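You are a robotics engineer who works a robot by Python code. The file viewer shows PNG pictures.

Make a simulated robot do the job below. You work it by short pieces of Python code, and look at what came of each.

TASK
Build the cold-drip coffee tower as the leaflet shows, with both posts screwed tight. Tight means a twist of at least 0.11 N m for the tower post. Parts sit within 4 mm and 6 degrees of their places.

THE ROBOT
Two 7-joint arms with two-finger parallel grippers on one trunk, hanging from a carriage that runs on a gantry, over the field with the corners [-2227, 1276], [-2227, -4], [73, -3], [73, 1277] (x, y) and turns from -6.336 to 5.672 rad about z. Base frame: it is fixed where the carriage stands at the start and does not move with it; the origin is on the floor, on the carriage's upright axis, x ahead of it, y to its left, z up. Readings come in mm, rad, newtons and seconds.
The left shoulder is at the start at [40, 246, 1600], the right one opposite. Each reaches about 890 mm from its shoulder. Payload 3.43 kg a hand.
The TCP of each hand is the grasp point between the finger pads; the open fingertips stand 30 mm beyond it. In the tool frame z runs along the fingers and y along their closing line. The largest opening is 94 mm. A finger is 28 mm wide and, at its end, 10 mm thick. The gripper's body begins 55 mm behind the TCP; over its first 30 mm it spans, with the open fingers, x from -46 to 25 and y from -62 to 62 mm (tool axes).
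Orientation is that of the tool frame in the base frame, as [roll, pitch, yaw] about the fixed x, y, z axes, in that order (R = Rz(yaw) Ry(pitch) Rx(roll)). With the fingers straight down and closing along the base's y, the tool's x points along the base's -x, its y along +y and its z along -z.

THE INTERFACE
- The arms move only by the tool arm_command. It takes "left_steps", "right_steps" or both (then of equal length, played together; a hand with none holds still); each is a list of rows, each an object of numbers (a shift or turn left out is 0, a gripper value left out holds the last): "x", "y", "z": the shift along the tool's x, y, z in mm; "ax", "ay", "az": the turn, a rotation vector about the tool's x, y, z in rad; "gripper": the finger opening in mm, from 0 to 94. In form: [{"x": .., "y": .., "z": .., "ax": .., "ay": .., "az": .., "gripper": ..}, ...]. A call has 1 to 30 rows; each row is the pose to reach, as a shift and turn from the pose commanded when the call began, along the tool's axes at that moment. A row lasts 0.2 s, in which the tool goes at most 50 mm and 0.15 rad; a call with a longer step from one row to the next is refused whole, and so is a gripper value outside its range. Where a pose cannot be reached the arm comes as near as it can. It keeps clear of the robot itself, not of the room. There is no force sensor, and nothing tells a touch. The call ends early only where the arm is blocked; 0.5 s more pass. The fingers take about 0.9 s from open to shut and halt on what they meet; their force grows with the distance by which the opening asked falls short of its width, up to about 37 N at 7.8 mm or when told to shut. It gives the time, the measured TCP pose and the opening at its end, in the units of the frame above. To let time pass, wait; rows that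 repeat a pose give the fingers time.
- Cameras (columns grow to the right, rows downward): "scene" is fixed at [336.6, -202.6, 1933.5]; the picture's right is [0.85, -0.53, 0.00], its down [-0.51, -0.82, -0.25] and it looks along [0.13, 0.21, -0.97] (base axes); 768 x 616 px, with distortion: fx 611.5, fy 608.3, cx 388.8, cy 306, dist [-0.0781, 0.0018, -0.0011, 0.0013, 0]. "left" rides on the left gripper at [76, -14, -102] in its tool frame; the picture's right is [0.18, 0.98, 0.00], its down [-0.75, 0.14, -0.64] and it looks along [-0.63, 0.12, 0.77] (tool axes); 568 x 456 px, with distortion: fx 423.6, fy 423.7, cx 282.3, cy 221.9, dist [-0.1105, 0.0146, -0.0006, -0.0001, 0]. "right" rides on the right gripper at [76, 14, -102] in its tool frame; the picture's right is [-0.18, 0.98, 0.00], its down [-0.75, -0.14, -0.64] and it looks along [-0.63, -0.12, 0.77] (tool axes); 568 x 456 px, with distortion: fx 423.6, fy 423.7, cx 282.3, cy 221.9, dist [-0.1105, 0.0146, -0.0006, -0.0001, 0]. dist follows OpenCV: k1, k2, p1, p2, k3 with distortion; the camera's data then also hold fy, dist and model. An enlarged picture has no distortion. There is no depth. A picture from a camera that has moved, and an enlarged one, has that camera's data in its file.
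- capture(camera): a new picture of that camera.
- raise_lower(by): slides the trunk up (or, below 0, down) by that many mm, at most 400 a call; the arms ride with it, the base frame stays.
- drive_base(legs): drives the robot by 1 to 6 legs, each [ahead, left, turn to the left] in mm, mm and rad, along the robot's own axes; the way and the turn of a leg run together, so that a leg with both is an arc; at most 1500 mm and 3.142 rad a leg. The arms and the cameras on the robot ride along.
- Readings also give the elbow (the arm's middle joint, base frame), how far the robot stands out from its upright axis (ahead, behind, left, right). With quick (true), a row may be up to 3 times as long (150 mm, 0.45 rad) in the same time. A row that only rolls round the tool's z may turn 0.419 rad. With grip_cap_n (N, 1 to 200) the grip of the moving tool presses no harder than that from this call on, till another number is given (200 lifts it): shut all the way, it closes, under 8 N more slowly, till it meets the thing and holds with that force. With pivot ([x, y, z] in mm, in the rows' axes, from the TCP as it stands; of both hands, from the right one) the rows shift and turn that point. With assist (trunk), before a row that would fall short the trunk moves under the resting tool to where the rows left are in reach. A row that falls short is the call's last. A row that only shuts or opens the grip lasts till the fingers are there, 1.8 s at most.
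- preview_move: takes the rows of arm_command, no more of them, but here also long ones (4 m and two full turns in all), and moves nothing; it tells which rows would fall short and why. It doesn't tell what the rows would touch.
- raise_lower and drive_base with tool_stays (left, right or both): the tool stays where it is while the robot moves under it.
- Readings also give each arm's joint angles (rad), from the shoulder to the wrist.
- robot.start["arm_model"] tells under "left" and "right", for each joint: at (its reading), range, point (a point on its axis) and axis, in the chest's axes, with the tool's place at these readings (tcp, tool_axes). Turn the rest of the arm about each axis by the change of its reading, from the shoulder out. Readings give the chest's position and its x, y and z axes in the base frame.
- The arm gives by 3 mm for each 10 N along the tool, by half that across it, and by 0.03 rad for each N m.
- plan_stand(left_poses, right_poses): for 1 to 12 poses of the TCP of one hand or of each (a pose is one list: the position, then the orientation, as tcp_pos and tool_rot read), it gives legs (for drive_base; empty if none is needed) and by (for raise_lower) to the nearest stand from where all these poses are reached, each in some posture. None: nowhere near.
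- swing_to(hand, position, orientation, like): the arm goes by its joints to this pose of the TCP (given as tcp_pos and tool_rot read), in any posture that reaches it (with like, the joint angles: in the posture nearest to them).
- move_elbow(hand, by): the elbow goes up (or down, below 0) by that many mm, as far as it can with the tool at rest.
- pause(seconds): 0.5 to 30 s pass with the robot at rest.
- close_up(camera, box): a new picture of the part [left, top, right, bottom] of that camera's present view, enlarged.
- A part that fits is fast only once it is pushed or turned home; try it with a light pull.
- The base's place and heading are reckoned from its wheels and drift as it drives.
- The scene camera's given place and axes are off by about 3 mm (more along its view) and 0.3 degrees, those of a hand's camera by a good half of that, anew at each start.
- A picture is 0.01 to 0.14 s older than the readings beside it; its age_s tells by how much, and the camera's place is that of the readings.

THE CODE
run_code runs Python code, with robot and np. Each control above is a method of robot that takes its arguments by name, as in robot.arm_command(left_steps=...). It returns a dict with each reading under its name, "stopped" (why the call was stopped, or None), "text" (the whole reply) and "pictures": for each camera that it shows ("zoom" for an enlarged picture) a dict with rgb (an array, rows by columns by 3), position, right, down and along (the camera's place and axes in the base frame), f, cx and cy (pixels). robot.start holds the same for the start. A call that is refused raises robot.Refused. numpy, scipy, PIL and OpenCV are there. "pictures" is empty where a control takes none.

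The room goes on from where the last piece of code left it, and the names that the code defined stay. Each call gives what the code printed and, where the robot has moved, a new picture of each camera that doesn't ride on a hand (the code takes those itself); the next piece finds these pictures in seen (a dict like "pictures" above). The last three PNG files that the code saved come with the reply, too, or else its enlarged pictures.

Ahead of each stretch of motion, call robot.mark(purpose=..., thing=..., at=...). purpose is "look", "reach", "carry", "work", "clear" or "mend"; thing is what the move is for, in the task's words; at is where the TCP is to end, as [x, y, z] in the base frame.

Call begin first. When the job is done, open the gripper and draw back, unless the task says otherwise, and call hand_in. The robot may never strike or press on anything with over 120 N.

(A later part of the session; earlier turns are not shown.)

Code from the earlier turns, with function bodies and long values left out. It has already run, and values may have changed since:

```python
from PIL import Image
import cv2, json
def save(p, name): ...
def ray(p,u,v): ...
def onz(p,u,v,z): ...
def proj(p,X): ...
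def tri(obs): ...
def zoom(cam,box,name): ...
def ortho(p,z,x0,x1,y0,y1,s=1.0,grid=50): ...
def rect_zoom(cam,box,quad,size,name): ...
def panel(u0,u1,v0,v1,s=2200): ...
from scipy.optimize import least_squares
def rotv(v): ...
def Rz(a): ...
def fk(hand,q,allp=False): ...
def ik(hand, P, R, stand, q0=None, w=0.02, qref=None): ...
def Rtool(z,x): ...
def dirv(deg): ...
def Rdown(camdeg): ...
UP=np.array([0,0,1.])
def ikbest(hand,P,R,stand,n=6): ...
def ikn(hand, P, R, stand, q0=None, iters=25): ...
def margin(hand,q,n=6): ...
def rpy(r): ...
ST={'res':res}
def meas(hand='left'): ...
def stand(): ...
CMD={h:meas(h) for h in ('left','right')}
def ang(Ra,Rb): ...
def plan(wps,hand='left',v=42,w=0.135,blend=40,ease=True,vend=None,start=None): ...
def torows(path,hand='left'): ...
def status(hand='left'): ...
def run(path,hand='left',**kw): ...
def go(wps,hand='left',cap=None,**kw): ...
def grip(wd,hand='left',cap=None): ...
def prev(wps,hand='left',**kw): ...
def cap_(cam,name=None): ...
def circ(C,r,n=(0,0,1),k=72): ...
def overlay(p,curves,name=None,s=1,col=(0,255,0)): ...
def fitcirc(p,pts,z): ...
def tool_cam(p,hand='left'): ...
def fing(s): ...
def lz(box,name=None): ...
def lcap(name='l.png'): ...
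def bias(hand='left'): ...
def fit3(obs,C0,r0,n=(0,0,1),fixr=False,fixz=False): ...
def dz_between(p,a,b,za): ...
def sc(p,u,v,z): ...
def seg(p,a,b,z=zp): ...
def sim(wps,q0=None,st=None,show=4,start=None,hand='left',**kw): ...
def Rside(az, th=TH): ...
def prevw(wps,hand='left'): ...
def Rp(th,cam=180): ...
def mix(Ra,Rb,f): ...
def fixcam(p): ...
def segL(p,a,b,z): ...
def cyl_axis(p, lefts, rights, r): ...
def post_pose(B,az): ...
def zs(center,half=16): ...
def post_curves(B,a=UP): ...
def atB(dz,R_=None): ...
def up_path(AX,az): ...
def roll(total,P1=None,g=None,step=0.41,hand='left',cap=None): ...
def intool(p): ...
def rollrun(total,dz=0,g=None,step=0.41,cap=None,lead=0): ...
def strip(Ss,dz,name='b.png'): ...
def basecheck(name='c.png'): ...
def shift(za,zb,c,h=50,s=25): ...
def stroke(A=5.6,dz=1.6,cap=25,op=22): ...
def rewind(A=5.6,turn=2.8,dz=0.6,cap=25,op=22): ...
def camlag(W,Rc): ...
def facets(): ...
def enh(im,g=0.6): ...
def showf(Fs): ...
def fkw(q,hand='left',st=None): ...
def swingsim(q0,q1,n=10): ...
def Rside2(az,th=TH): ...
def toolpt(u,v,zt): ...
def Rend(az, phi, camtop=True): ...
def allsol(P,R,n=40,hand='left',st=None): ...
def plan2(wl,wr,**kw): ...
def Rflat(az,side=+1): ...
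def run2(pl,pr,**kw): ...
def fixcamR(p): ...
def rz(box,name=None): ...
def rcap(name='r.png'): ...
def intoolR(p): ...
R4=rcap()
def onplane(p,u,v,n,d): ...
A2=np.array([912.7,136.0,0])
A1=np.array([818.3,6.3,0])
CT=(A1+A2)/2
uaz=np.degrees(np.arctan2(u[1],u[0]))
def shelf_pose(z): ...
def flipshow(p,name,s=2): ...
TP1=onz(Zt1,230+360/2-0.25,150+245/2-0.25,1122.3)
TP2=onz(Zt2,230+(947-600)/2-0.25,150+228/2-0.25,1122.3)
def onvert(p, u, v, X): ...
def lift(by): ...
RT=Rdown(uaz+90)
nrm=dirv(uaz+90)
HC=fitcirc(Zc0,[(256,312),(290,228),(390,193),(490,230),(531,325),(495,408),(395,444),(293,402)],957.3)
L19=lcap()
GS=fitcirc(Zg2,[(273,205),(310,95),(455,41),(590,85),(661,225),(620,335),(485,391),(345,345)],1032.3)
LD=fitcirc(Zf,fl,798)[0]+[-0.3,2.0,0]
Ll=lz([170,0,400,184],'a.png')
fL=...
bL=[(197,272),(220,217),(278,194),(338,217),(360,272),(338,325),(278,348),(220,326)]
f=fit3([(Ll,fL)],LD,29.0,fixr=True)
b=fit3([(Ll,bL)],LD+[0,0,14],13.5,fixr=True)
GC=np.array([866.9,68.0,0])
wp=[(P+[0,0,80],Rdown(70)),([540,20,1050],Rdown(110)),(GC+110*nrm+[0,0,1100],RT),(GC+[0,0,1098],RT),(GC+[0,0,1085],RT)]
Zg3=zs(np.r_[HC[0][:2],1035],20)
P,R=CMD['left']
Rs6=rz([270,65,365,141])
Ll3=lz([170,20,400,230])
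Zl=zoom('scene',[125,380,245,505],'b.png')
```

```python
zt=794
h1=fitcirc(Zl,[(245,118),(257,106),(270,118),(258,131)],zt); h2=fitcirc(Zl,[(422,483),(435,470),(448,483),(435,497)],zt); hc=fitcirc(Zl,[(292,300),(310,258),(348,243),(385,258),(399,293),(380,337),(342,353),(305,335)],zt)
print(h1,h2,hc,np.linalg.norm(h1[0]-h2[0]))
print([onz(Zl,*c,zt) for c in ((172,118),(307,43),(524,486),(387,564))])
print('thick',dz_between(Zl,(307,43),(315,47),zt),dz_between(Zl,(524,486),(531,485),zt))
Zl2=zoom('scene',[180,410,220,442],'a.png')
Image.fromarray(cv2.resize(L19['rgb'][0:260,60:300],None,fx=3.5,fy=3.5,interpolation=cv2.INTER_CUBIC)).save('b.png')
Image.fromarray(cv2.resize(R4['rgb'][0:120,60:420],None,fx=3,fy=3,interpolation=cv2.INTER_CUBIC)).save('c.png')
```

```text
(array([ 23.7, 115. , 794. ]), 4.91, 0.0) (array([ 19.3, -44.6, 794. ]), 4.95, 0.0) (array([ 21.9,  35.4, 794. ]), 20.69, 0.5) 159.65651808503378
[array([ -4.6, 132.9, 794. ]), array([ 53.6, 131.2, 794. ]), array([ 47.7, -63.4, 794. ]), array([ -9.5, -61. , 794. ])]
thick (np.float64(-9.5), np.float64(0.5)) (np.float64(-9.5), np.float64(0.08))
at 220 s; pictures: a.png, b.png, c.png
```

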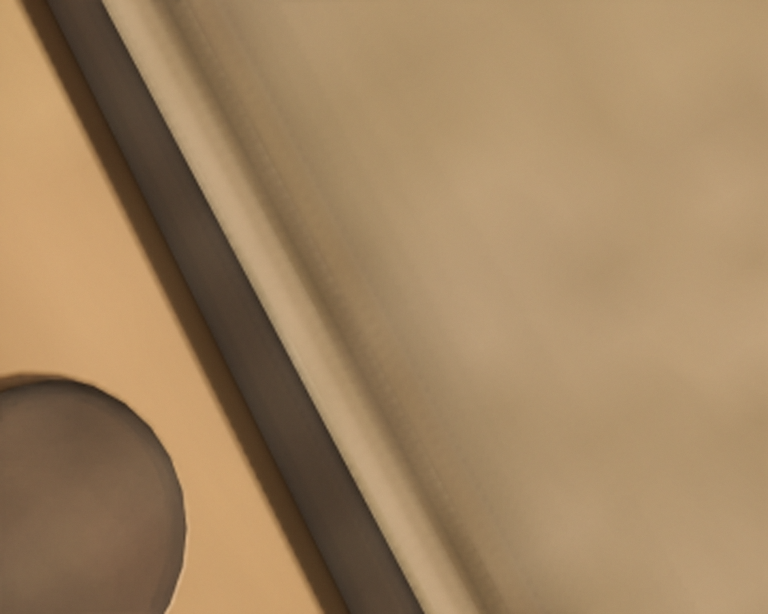

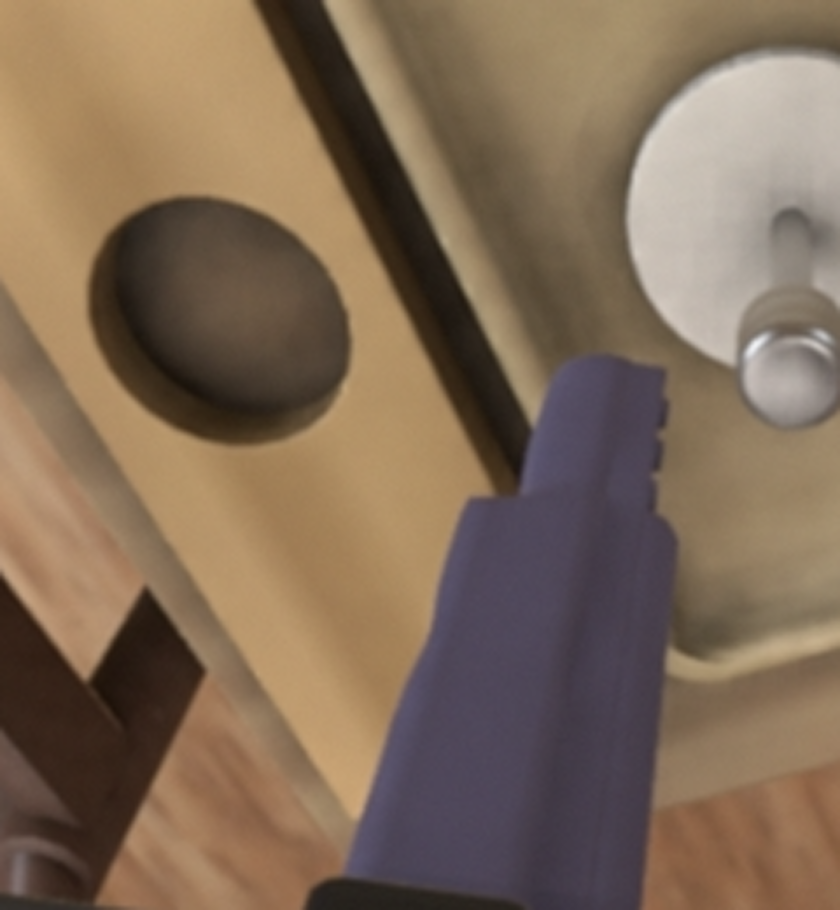

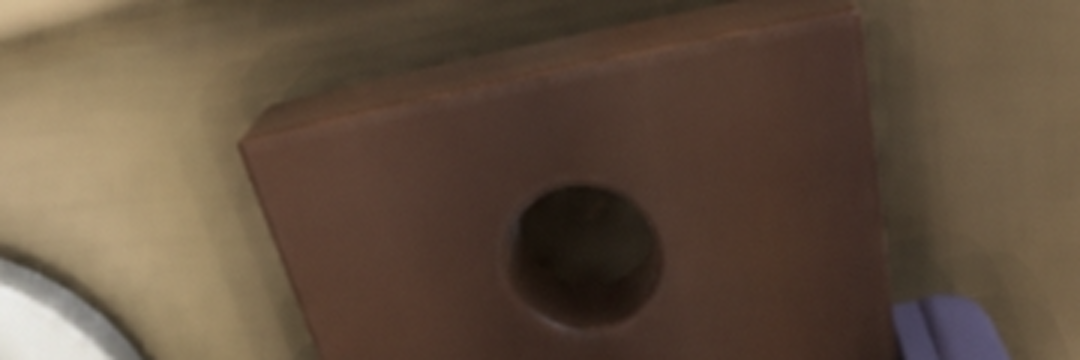

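```python
def cv_(u,v): return (60+u/3.5-0.36, v/3.5-0.36)
for z in (786,790,794,798):
    a=onz(Zl2,104,3,z); b=onz(Zl2,424,611,z); c=onz(L19,*cv_(325,3),z); d=onz(L19,*cv_(530,428),z)
    print(z,'rim outer: scene',a,b,'hand',c,d)
print('shelf edge: scene',onz(Zl2,19,3,792),onz(Zl2,318,611,792),'hand',onz(L19,*cv_(254,3),792),onz(L19,*cv_(495,490),792))
hL=[cv_(*p) for p in [(89,295),(120,220),(195,195),(290,228),(351,335),(325,410),(240,446),(140,405)]]
print(fit3([(L19,hL)],[22,37,793],20.7,fixr=True),fitcirc(L19,hL,792))
print('tray corner',tri([(L19,*cv_(690,672)),(Zl,541,425)]))
```

```text
786 rim outer: scene [ 58.9  91.1 786. ] [ 58.4   2.6 786. ] hand [ 57.3  74.  786. ] [ 56.7   3.5 786. ]
790 rim outer: scene [ 59.8  90.1 790. ] [ 59.4   1.8 790. ] hand [ 58.7  74.3 790. ] [ 58.1   5.1 790. ]
794 rim outer: scene [ 60.8  89.1 794. ] [ 60.3   1.1 794. ] hand [ 60.   74.7 794. ] [ 59.4   6.8 794. ]
798 rim outer: scene [ 61.8  88.  798. ] [ 61.3   0.4 798. ] hand [ 61.3  75.1 798. ] [ 60.8   8.4 798. ]
shelf edge: scene [ 51.2  95.3 792. ] [ 48.7   8.5 792. ] hand [ 50.1  78.2 792. ] [ 48.5  -2.3 792. ]
(array([ 20.1,  38.6, 791.4]), 20.7, 0.28) (array([ 20.4,  38.7, 792. ]), 20.64, 0.28)
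tray corner (array([ 64.6, -47. , 793.3]), [1.1, 1.1])
at 220 s; pictures: none, as the robot has not moved
```

```python
P,R=CMD['left']
LC=np.array([20.6,38.4,792.]); laz=np.degrees(np.arctan2(h1[0][1]-h2[0][1],h1[0][0]-h2[0][0])); print(laz)
RL=Rdown(laz); GLs=LC-22.3*RL[:,1]+[0,0,22]; print(GLs)
RLp=Rdown(uaz); PLp=CT-22.3*RLp[:,1]
wp=[(P+[0,0,14],R,40),(P+100*nrm+[0,0,14],R,30),([400,20,1000],Rdown(90),30),(GLs+[25,0,95],Rdown(80),30),(GLs+[0,0,50],RL,30)]
back=[(GLs,RL),(GLs+[0,0,110],RL),([450,20,1080],Rdown(60)),(PLp+110*nrm+[0,0,1180],RLp),(PLp+[0,0,1178],RLp),(PLp+[0,0,1126],RLp)]
print(prevw(wp+back)); q=sim(wp+back,show=4,blend=50)
```

```text
88.41798306805755
[ -1.7  39.  814. ]
every row is in reach
0 [ 861.4   72.1 1083.4] 0.0 [0.93, 1.32, -1.37, 0.75, -1.17, 0.2, 1.85] elb [ 647.   234.9 1452.4] wr [ 861.4   72.1 1273.4]
4 [ 716.7  107.7 1068.4] 0.0 [0.68, 1.64, -1.36, 1.63, -0.89, 0.02, 2.23] elb [ 656.1  322.1 1514.3] wr [ 716.7  107.7 1258.4]
8 [ 559.5   64.2 1034.5] 0.0 [0.67, 1.45, -1.34, 1.91, -0.96, -0.3, 2.2] elb [ 653.5  280.2 1463.3] wr [ 559.5   64.2 1224.5]
12 [ 402.    24.2 1000.2] 0.0 [0.73, 1.06, -1.4, 1.94, -1.13, -0.56, 2.17] elb [ 611.1  191.8 1374.9] wr [ 402.    24.2 1190.2]
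16 [240.6  28.  961.5] 0.0 [0.76, 0.62, -1.55, 1.81, -1.22, -0.74, 2.43] elb [ 510.8  110.2 1301.4] wr [ 240.6   28.  1151.5]
20 [ 78.9  36.2 922.4] 0.0 [0.71, 0.15, -1.63, 1.45, -1.22, -0.81, 2.48] elb [ 362.3   74.6 1256.4] wr [  78.9   36.2 1112.4]
24 [ -1.7  39.  827.8] 0.0 [0.53, -0.15, -1.62, 0.86, -0.82, -0.79, 2.14] elb [ 255.9  115.8 1230. ] wr [  -1.7   39.  1017.8]
28 [ 59.3  36.4 945.1] 0.0 [0.54, 0.1, -1.35, 1.44, -1.41, -1.02, 2.48] elb [ 342.4  111.9 1226.8] wr [  59.3   36.4 1135.1]
32 [216.6  29.8 999.4] 0.0 [0.9, 0.55, -1.65, 1.91, -1.32, -0.68, 2.48] elb [ 495.9   72.8 1324.6] wr [ 216.6   29.8 1189.4]
36 [ 374.    23.2 1053.8] 0.0 [1.1, 1.04, -1.72, 2.1, -1.19, -0.48, 2.0] elb [ 611.7  149.  1420.5] wr [ 374.    23.2 1243.8]
40 [ 526.2   51.8 1104.7] 0.0 [1.18, 1.48, -1.68, 2.1, -1.15, -0.27, 1.46] elb [ 656.3  276.4 1489.2] wr [ 526.2   51.8 1294.7]
44 [ 673.5  113.4 1152.4] 0.0 [1.14, 1.8, -1.55, 1.91, -1.16, -0.04, 0.96] elb [ 647.1  372.4 1535.2] wr [ 673.4  113.4 1342.4]
48 [ 815.4  107.6 1178.7] 0.0 [1.0, 1.68, -1.32, 1.34, -1.27, 0.13, 0.51] elb [ 655.   331.6 1524.4] wr [ 815.4  107.6 1368.7]
51 [ 847.5   84.3 1126. ] 0.0 [0.96, 1.48, -1.35, 1.01, -1.22, 0.16, 0.38] elb [ 656.   276.9 1485.8] wr [ 847.5   84.3 1316. ]
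at 220 s; pictures: scene
```

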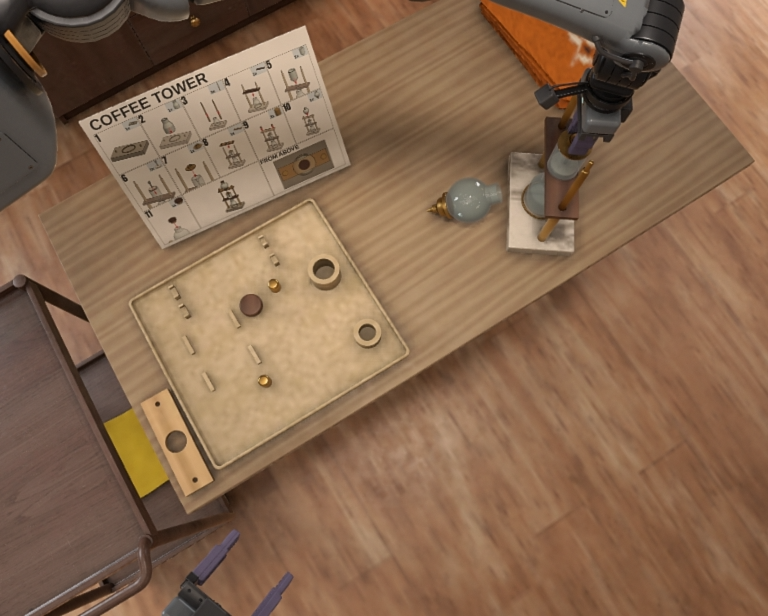

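```python
print(CMD['left'][0], )
status()
print([ (np.round(w[0],1), w[2] if len(w)>2 else None) for w in wp])
```

```text
[ 866.9   68.1 1069.4]
t=220.5 stop=None tcp=[ 866.5   69.6 1069.3] d=[-0.4  1.5 -0.1] drot(mrad)=[3.6 2.3 0.6] grip=27.2 q=[0.94, 1.25, -1.4, 0.61, -1.17, 0.23, 1.79] elbow=[ 639.9  214.1 1441.8] chestz=1515.0
[(array([ 866.9,   68.1, 1083.4]), 40), (array([ 786. ,  126.9, 1083.4]), 30), (array([ 400,   20, 1000]), 30), (array([ 23.3,  39. , 909. ]), 30), (array([ -1.7,  39. , 864. ]), 30)]
at 220 s; pictures: none, as the robot has not moved
```

```python
z=rz([270,65,365,141]); flipshow(z,'a.png',1)
S=cap_('scene','s.png')
l=lcap('l.png')
```

```text
at 220 s; pictures: a.png, s.png, l.png
```

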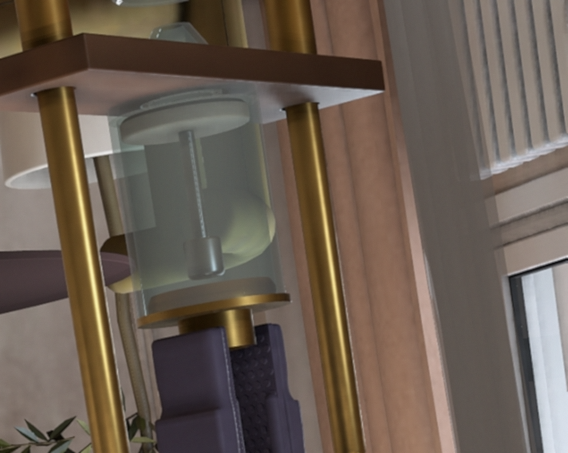

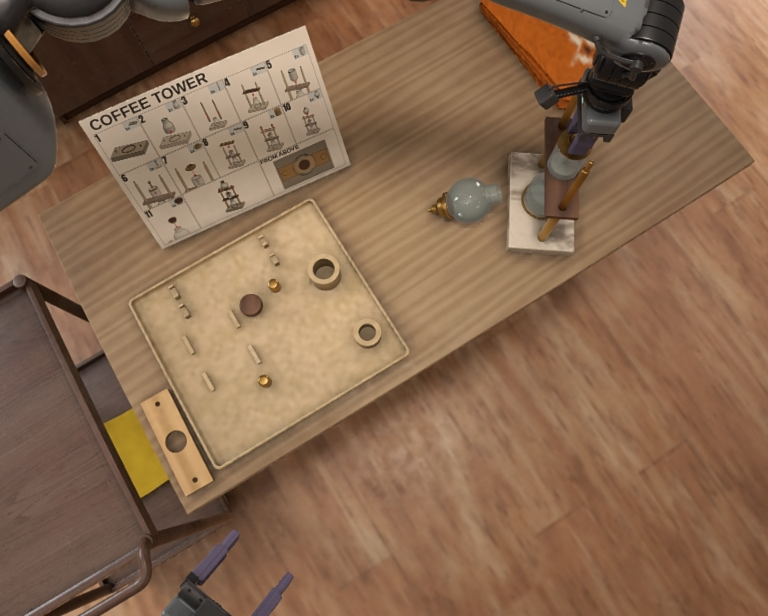

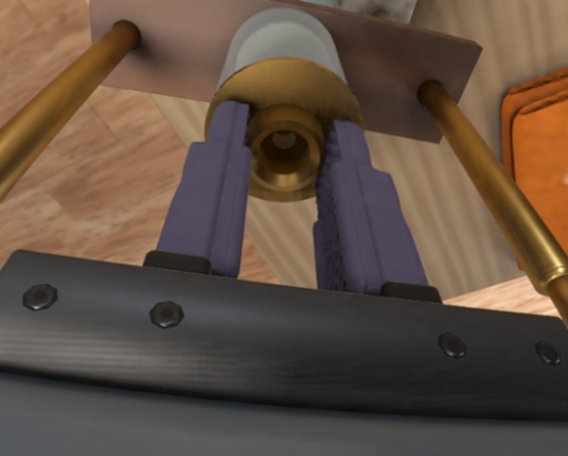

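```python
robot.mark(purpose='clear',thing='lid',at=[float(x) for x in wp[1][0]])
grip(40)
pth=plan(wp)
# split the mark where the hand is clear of the tower
k=next(i for i,p in enumerate(pth) if np.linalg.norm(p[0][:2]-CT[:2])>100)
print(k,len(pth))
robot.mark(purpose='reach',thing='light shelf',at=[float(x) for x in GLs])
run(pth)
l=lcap('l.png')
```

```text
t=221.3 stop=None tcp=[ 866.2   69.7 1069.7] d=[-0.7  1.6  0.3] drot(mrad)=[3.9 0.9 4.6] grip=40.2 q=[0.94, 1.24, -1.4, 0.61, -1.16, 0.23, 1.79] elbow=[ 639.9  213.3 1438.9] chestz=1514.8
3 25
t=226.8 stop=None tcp=[ -2.8  37.9 864.7] d=[-1.1 -1.1  0.7] drot(mrad)=[ 2.1  2.5 -2.2] grip=30.1 q=[0.58, -0.11, -1.6, 1.02, -0.97, -0.84, 2.3] elbow=[ 271.4  103.5 1235.8] chestz=1515.0
at 227 s; pictures: scene, l.png
```

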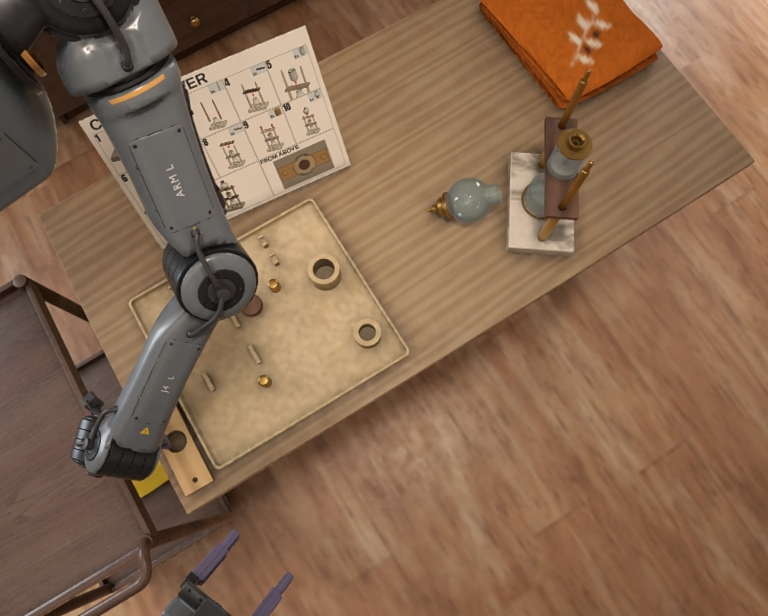

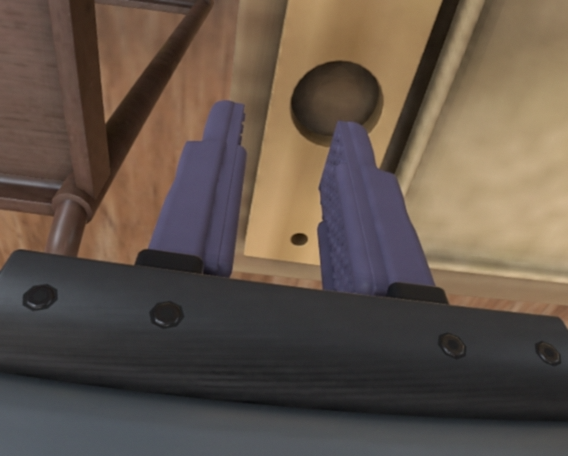

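```python
print(LC,laz,GLs)
a=dirv(laz); b=dirv(laz-90); C=np.array([LC[0],LC[1],792.])
rect=np.array([C+98*a+29*b,C+98*a-29*b,C-98*a-29*b,C-98*a+29*b,C+98*a+29*b])
def dens(P,n=20): return np.concatenate([np.linspace(P[i],P[i+1],n) for i in range(len(P)-1)])
def tips(P,R,op,z=None):
    out=[]
    for s in (-1,1):
        q=np.array([[-14,s*op/2,30],[14,s*op/2,30],[14,s*(op/2+10),30],[-14,s*(op/2+10),30],[-14,s*op/2,30]],float)
        w=P+q@R.T
        if z is not None: w[:,2]=z
        out.append(dens(w,5))
    return out
zl=lz([200,0,500,280])
overlay(zl,[dens(rect),circ(C,20.7),circ(C-80*a,4.9)]+tips(GLs,RL,30,792),'o.png')
```

```text
[ 20.6  38.4 792. ] 88.41798306805755 [ -1.7  39.  814. ]
at 227 s; pictures: o.png
```

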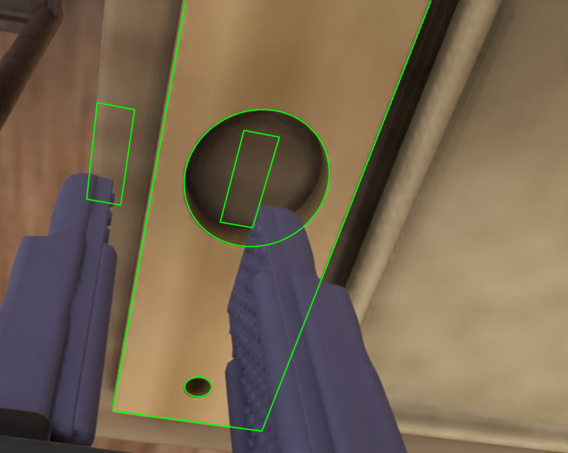

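```python
G_=GLs+[1.0,1.1,-0.9]
robot.mark(purpose='reach',thing='light shelf',at=[float(x) for x in GLs])
go([(G_,RL,30)],v=25)
l0=lcap()
grip(0,cap=30)
lA=lcap('l.png'); mA=meas('left')
zA=lz([180,0,480,300],'z.png')
```

```text
t=227.9 stop=None tcp=[ -2.1  39.9 814.5] d=[-1.4 -0.2  1.4] drot(mrad)=[ 2.1  2.5 -2.2] grip=30.1 q=[0.54, -0.18, -1.67, 0.77, -0.78, -0.72, 2.13] elbow=[ 243.   117.9 1232.3] chestz=1515.0
t=229.4 stop=None tcp=[ -2.2  39.9 814.6] d=[-1.5 -0.2  1.5] drot(mrad)=[ 2.1  2.5 -2.2] grip=7.7 q=[0.54, -0.18, -1.67, 0.78, -0.78, -0.72, 2.13] elbow=[ 245.9  113.9 1231.9] chestz=1515.0
at 229 s; pictures: scene, l.png, z.png
```

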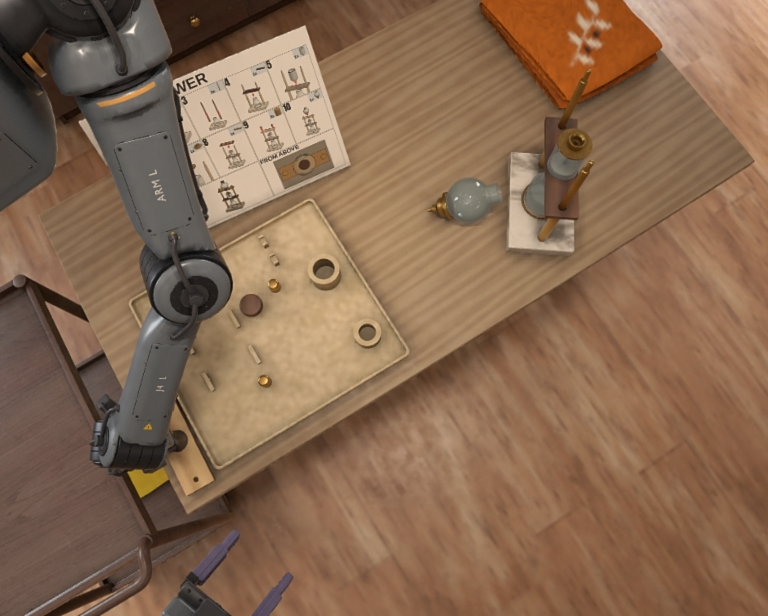

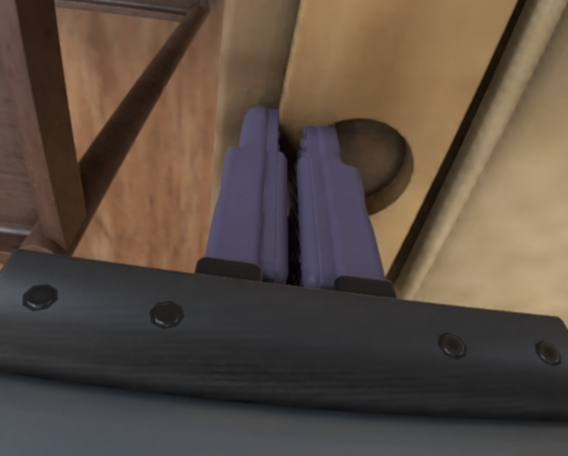

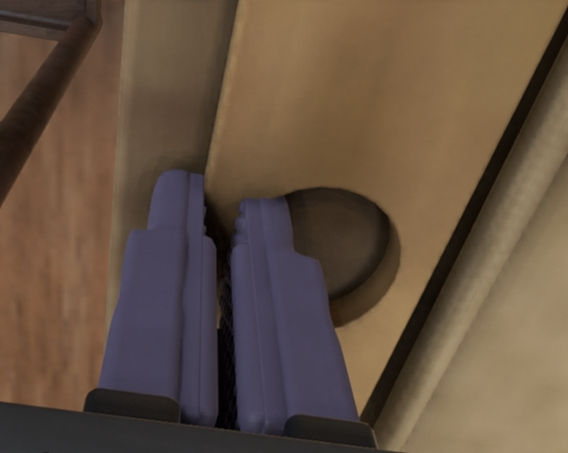

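```python
overlay(zA,[dens(rect),circ(C,20.7),circ(C-80*a,4.9),circ(C-[0,0,10],20.7)],'o.png')
z2=lz([260,90,380,190],'z2.png')
overlay(l0,[dens(rect),circ(C,20.7),circ(C-80*a,4.9),circ(C-[0,0,10],20.7)],'o2.png',s=2)
```

```text
at 229 s; pictures: o.png, z2.png, o2.png
```

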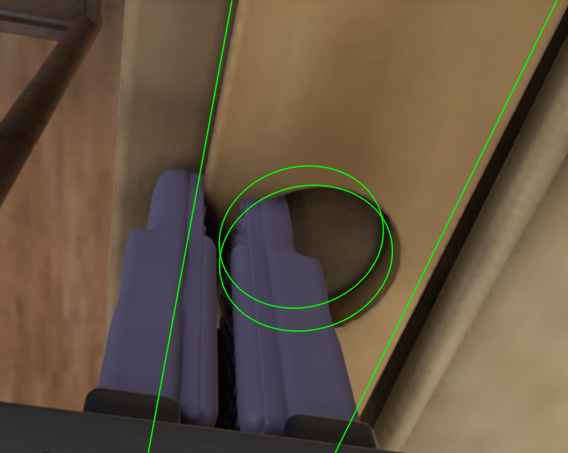

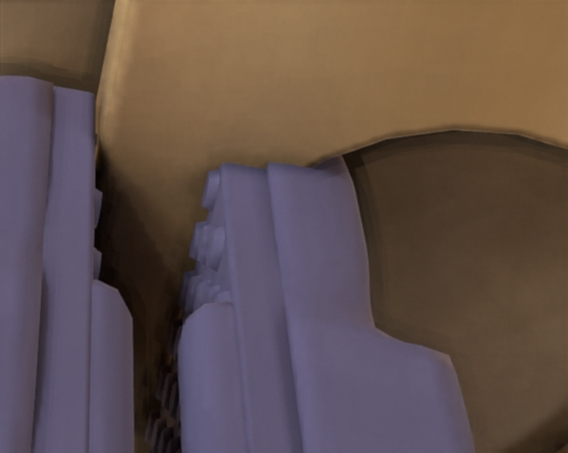

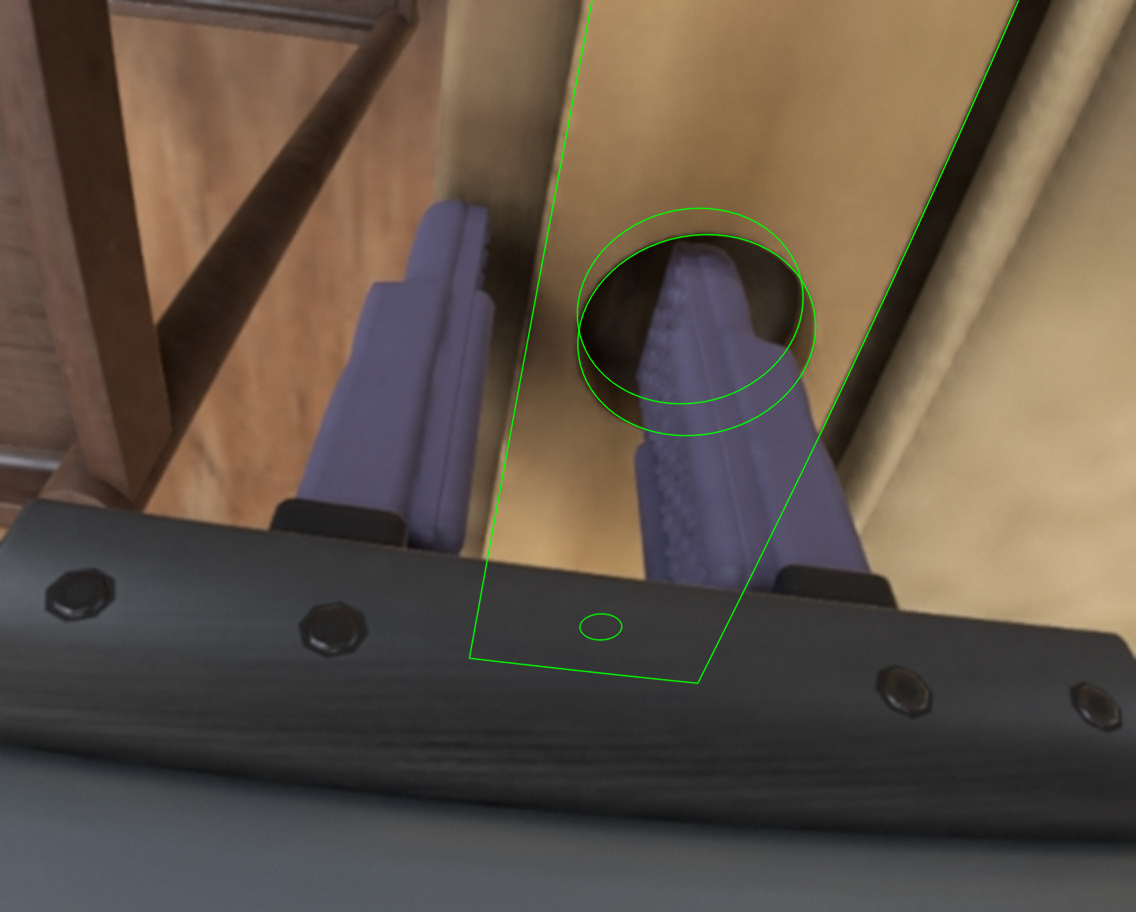

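```python
robot.mark(purpose='carry',thing='light shelf',at=[float(PLp[0]),float(PLp[1]),1126.])
go([(G_+[0,0,100],RL)],v=30)
lB=lcap('l.png'); mB=meas('left')
zB=lz([180,0,480,300],'z.png')
```

```text
t=230.9 stop=None tcp=[ -1.1  40.7 913.8] d=[-0.4  0.6  0.7] drot(mrad)=[ 2.1  4.5 -2.2] grip=7.7 q=[0.59, -0.06, -1.51, 1.2, -1.19, -0.93, 2.46] elbow=[ 288.4   98.3 1236.3] chestz=1514.8
at 231 s; pictures: scene, l.png, z.png
```

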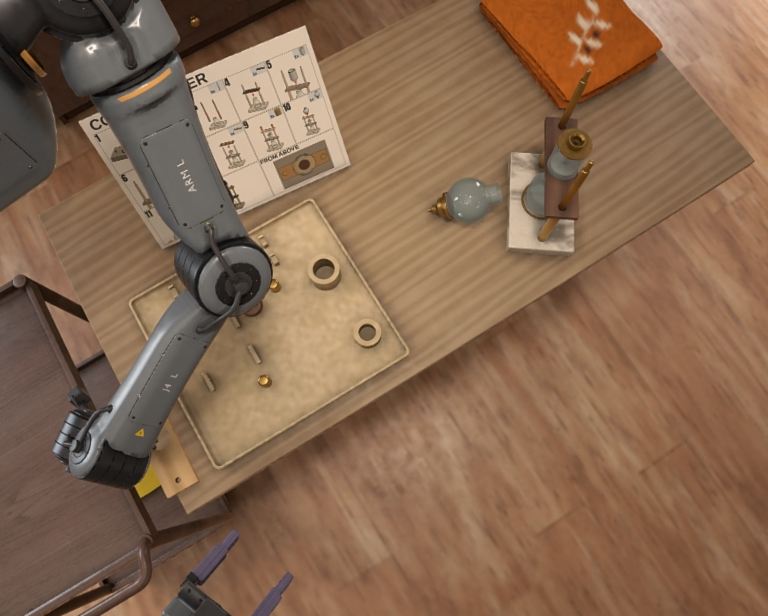

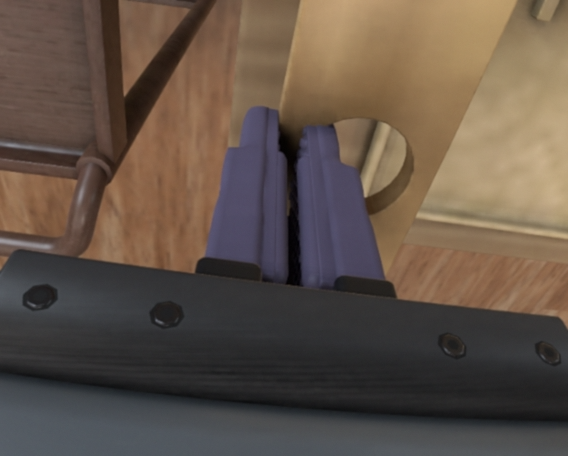

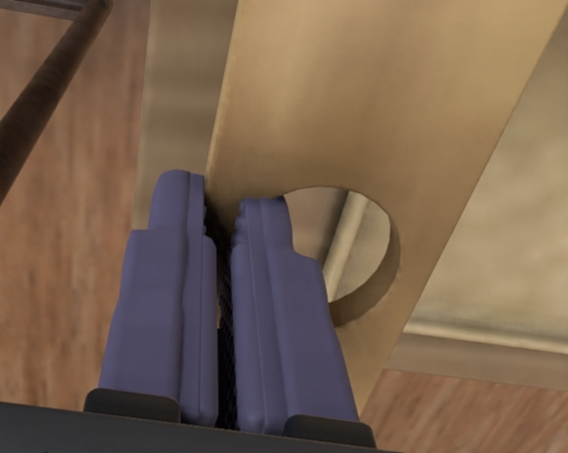

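```python
def edgepts(p,curve,nrmdir_curve,half=10,sign=None):
    g=cv2.GaussianBlur(p['rgb'].astype(np.float32),(0,0),1.0)
    out=[]
    for X,Y in zip(curve,nrmdir_curve):
        u0=np.array(proj(p,X)); u1=np.array(proj(p,Y)); d=(u1-u0)/np.linalg.norm(u1-u0)
        s=np.arange(-half,half+0.01,0.25); pts=u0+np.outer(s,d)
        if pts.min()<2 or pts[:,0].max()>g.shape[1]-3 or pts[:,1].max()>g.shape[0]-3: continue
        val=cv2.remap(g,pts[:,0].astype(np.float32)[None],pts[:,1].astype(np.float32)[None],cv2.INTER_LINEAR)[0]
        dv=np.gradient(val,axis=0)
        sc_=np.linalg.norm(dv,axis=1) if sign is None else sign*dv.sum(1)
        out.append(pts[np.argmax(sc_)])
    return np.array(out)
Cn=C+1.7*b
th=np.radians(np.arange(0,95,6.))  # from +x round to +y
cur=[Cn+20.7*(np.cos(t)*b+np.sin(t)*a) for t in th]; cur2=[Cn+22*(np.cos(t)*b+np.sin(t)*a) for t in th]
e=edgepts(zA,cur,cur2,6,+1)
print(fitcirc(zA,e,792))
X=np.array([onz(zA,u,v,792) for u,v in e]); 
f=lambda c: np.linalg.norm(X[:,:2]-c,axis=1)-20.7
cc=least_squares(f,Cn[:2]).x; print(cc,np.abs(f(cc)).max())
ss=np.arange(-10,60,4.)
e2=edgepts(zA,[Cn+29*b+s*a for s in ss],[Cn+31*b+s*a for s in ss],8,-1)
X2=np.array([onz(zA,u,v,792) for u,v in e2]); print(np.polyfit((X2-C)@a,(X2-C)@b,1),len(X2))
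Pm,Rm=mA
print('hole in tool',Rm.T@(np.r_[cc,792]-Pm),'axis',Rm.T@a,'up',Rm.T@UP)
overlay(zB,[ (mB[0]+ (Rm.T@(c-Pm).T).T@mB[1].T) for c in [circ(np.r_[cc,792],20.7),dens(rect+np.r_[cc-C[:2],0])]],'o.png',s=2)
```

```text
(array([ 22.4,  37.9, 792. ]), 21.1, 0.15)
[22.8 38.2] 0.1883226266326794
[ 0.  31.2] 18
hole in tool [-1.  25.  22.5] axis [ 1. -0.  0.] up [ 0. -0. -1.]
at 231 s; pictures: o.png
```

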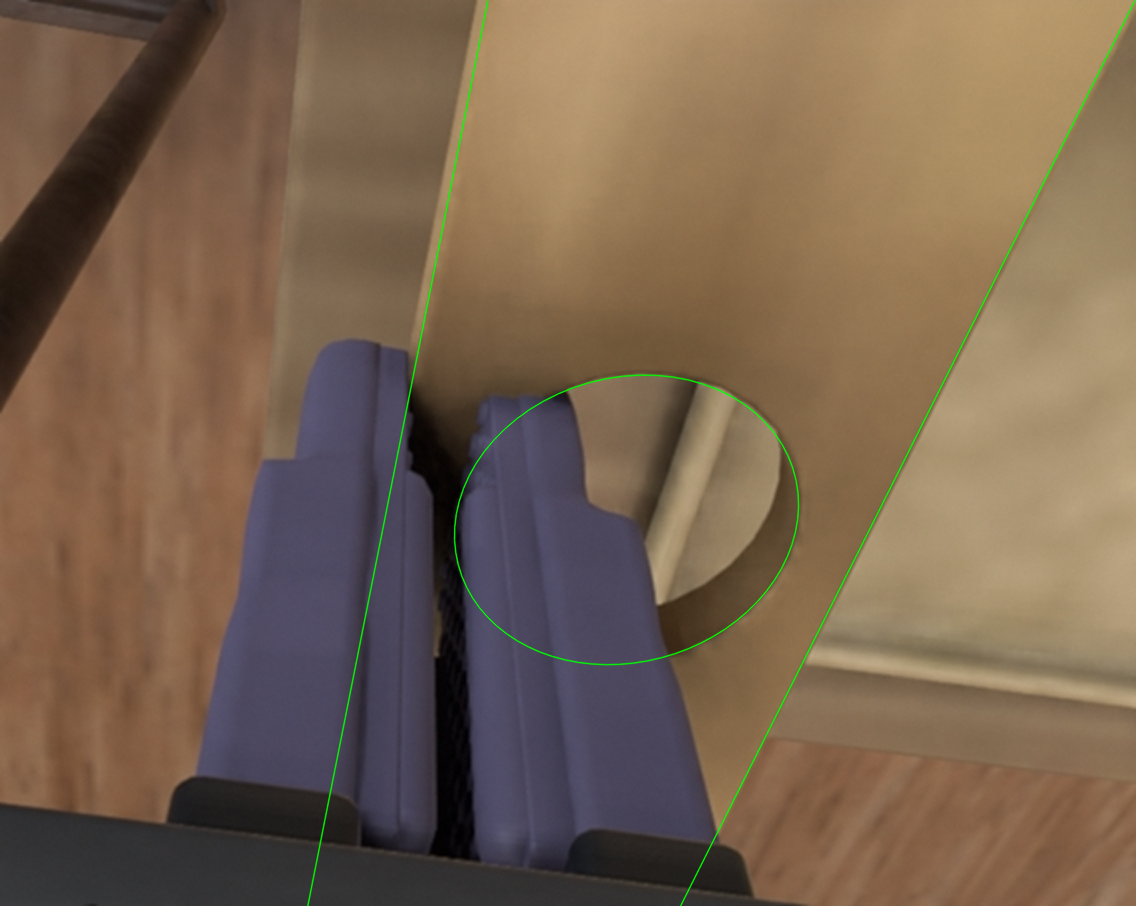

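```python
np.set_printoptions(precision=4,suppress=True)
hT=Rm.T@(np.r_[cc,792]-Pm); aT=Rm.T@a; uT=Rm.T@UP
print(hT,aT,uT,np.polyfit((X2-C)@a,(X2-C)@b,1))
np.set_printoptions(precision=1,suppress=True)
RLp=Rdown(uaz)
PLp=np.r_[CT[:2],0]-RLp@np.r_[hT[:2],0]
bias=np.array([-0.3,1.3,0])
PLc=PLp-bias
wps=[([430,20,1070],Rdown(62)),(PLc+110*nrm+[0,0,1180],RLp),(PLc+[0,0,1178],RLp),(PLc+[0,0,1163],RLp)]
prev(wps)
robot.mark(purpose='carry',thing='light shelf',at=[float(PLp[0]),float(PLp[1]),1126.])
go(wps,v=40,blend=30)
lC=lcap('l.png')
```

```text
[-0.9581 25.0495 22.5333] [ 1.     -0.0022  0.002 ] [ 0.002  -0.0026 -1.    ] [ 0.0043 31.1707]
24 rows; every row is in reach
t=236.5 stop=None tcp=[ 845.8   86.8 1163.7] d=[-0.3  1.4  0.7] drot(mrad)=[ 2.8 -1.3 -1.6] grip=7.7 q=[1.0, 1.53, -1.28, 1.07, -1.32, 0.11, 0.37] elbow=[ 655.4  289.2 1497.7] chestz=1512.4
at 236 s; pictures: scene, l.png
```

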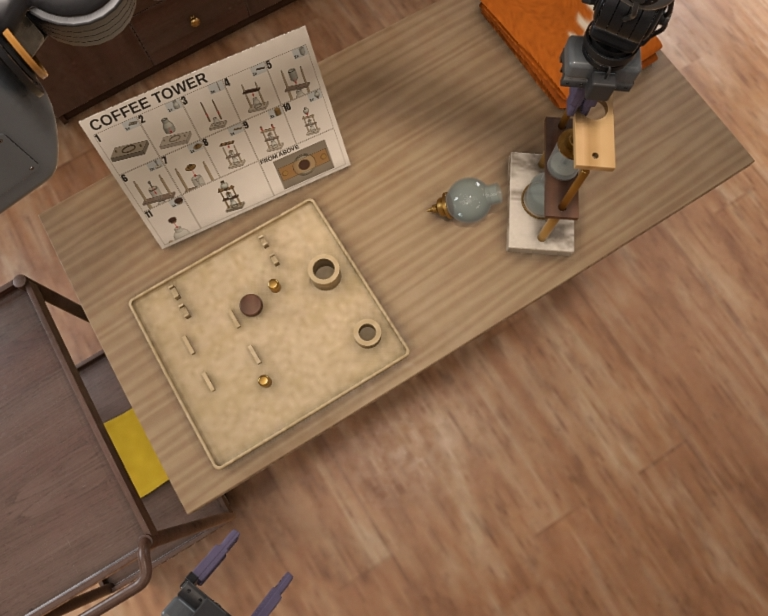

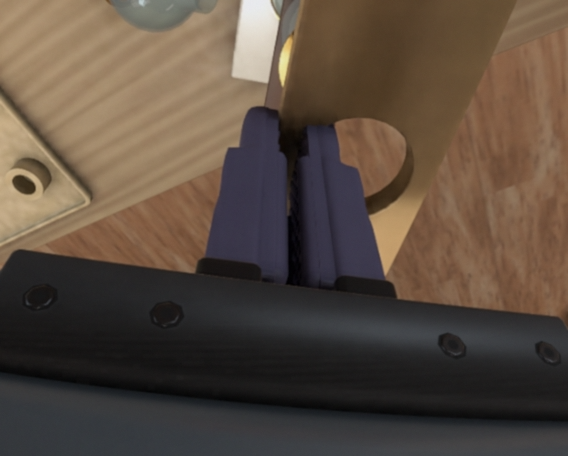

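```python
Pm2,Rm2=meas('left')
hc=Pm2+Rm2@hT; ax_=Rm2@np.array([1,-0.0022-0.004*0,0.002]); 
H1=hc-80*ax_; H2=hc+80*ax_
print('hole1',H1,'A1',A1,'hole2',H2,'A2',A2)
z1=zs(np.array(TP1)+[0,0,8],16); 
T1=np.array(TP1); 
overlay(z1,[circ(np.r_[T1[:2],H1[2]],4.9),circ(T1,4)],'o.png')
save(z1,'z1.png')
r=rcap('r.png')
print(proj(r,np.r_[A1[:2],1122.3]),proj(r,np.r_[A2[:2],1122.3]))
```

```text
hole1 [ 818.5    6.6 1141.1] A1 [818.3   6.3   0. ] hole2 [ 912.5  136.  1141.2] A2 [912.7 136.    0. ]
[292.2 162.3] [332.1 154.6]
at 236 s; pictures: o.png, z1.png, r.png
```

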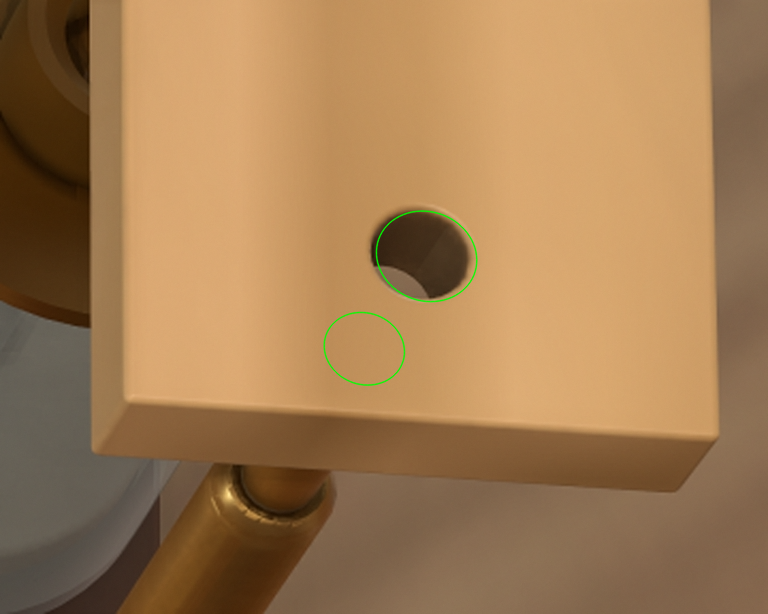

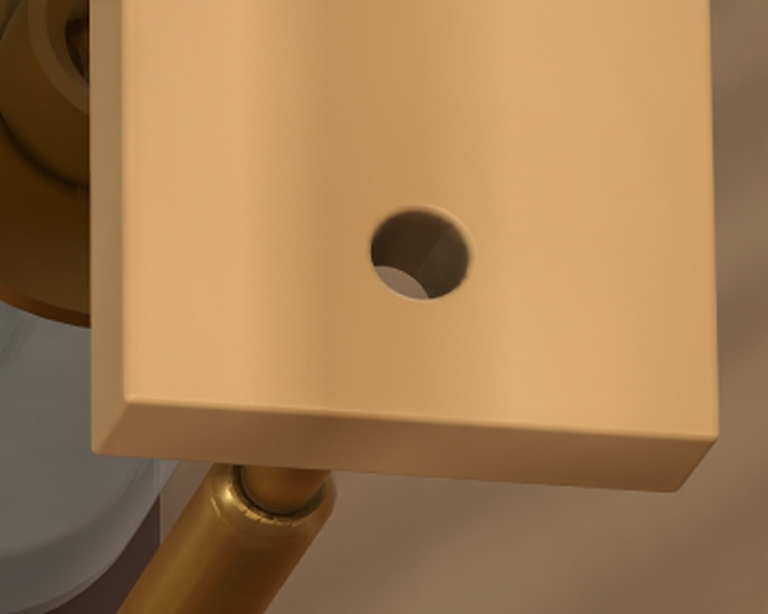

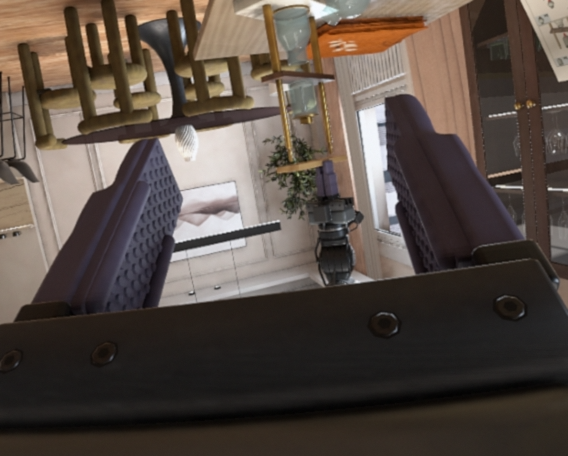

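```python
zr1=rz([265,125,360,201]); flipshow(zr1,'a.png',2)
z2=zs(np.array([866,69,1141.]),50)
so=np.r_[(np.array(TP1)+np.array(TP2))[:2]/2,H1[2]]; us=(np.array(TP2)-np.array(TP1)); us/=np.linalg.norm(us); ns=np.cross(UP,us)
rc=np.array([so+98*us+29*ns,so+98*us-29*ns,so-98*us-29*ns,so-98*us+29*ns,so+98*us+29*ns])
overlay(z2,[dens(rc),circ(so,20.7),circ(so-80*us,4.9)],'o.png',s=2)
print(np.linalg.norm(np.array(TP2)-np.array(TP1)),np.degrees(np.arctan2(us[1],us[0])))
# right edge of the shelf in the scene
ss=np.arange(-90,40,4.)
e=edgepts(z2,[so-29*ns+s*us for s in ss],[so-31*ns+s*us for s in ss],10,-1)
X=np.array([onz(z2,u,v,H1[2]) for u,v in e]); pf=np.polyfit((X-so)@us,(X-so)@ns,1); print('edge slope %.4f off %.2f'%tuple(pf), np.round((X-so)@ns,2))
```

```text
159.7147134739491 53.80688267386381
edge slope -0.0174 off -28.94 [-28.1 -27.9 -28.  -28.1 -28.1 -28.1 -28.1 -28.1 -27.9 -28.1 -28.2 -28.  -28.1 -28.2 -27.9 -28.  -28.2 -28.  -28.1 -28.2 -29.7 -31.1 -30.7 -28.2
 -28.3 -28.3 -28.1 -29.8 -31.2 -30.6]
at 236 s; pictures: a.png, o.png
```

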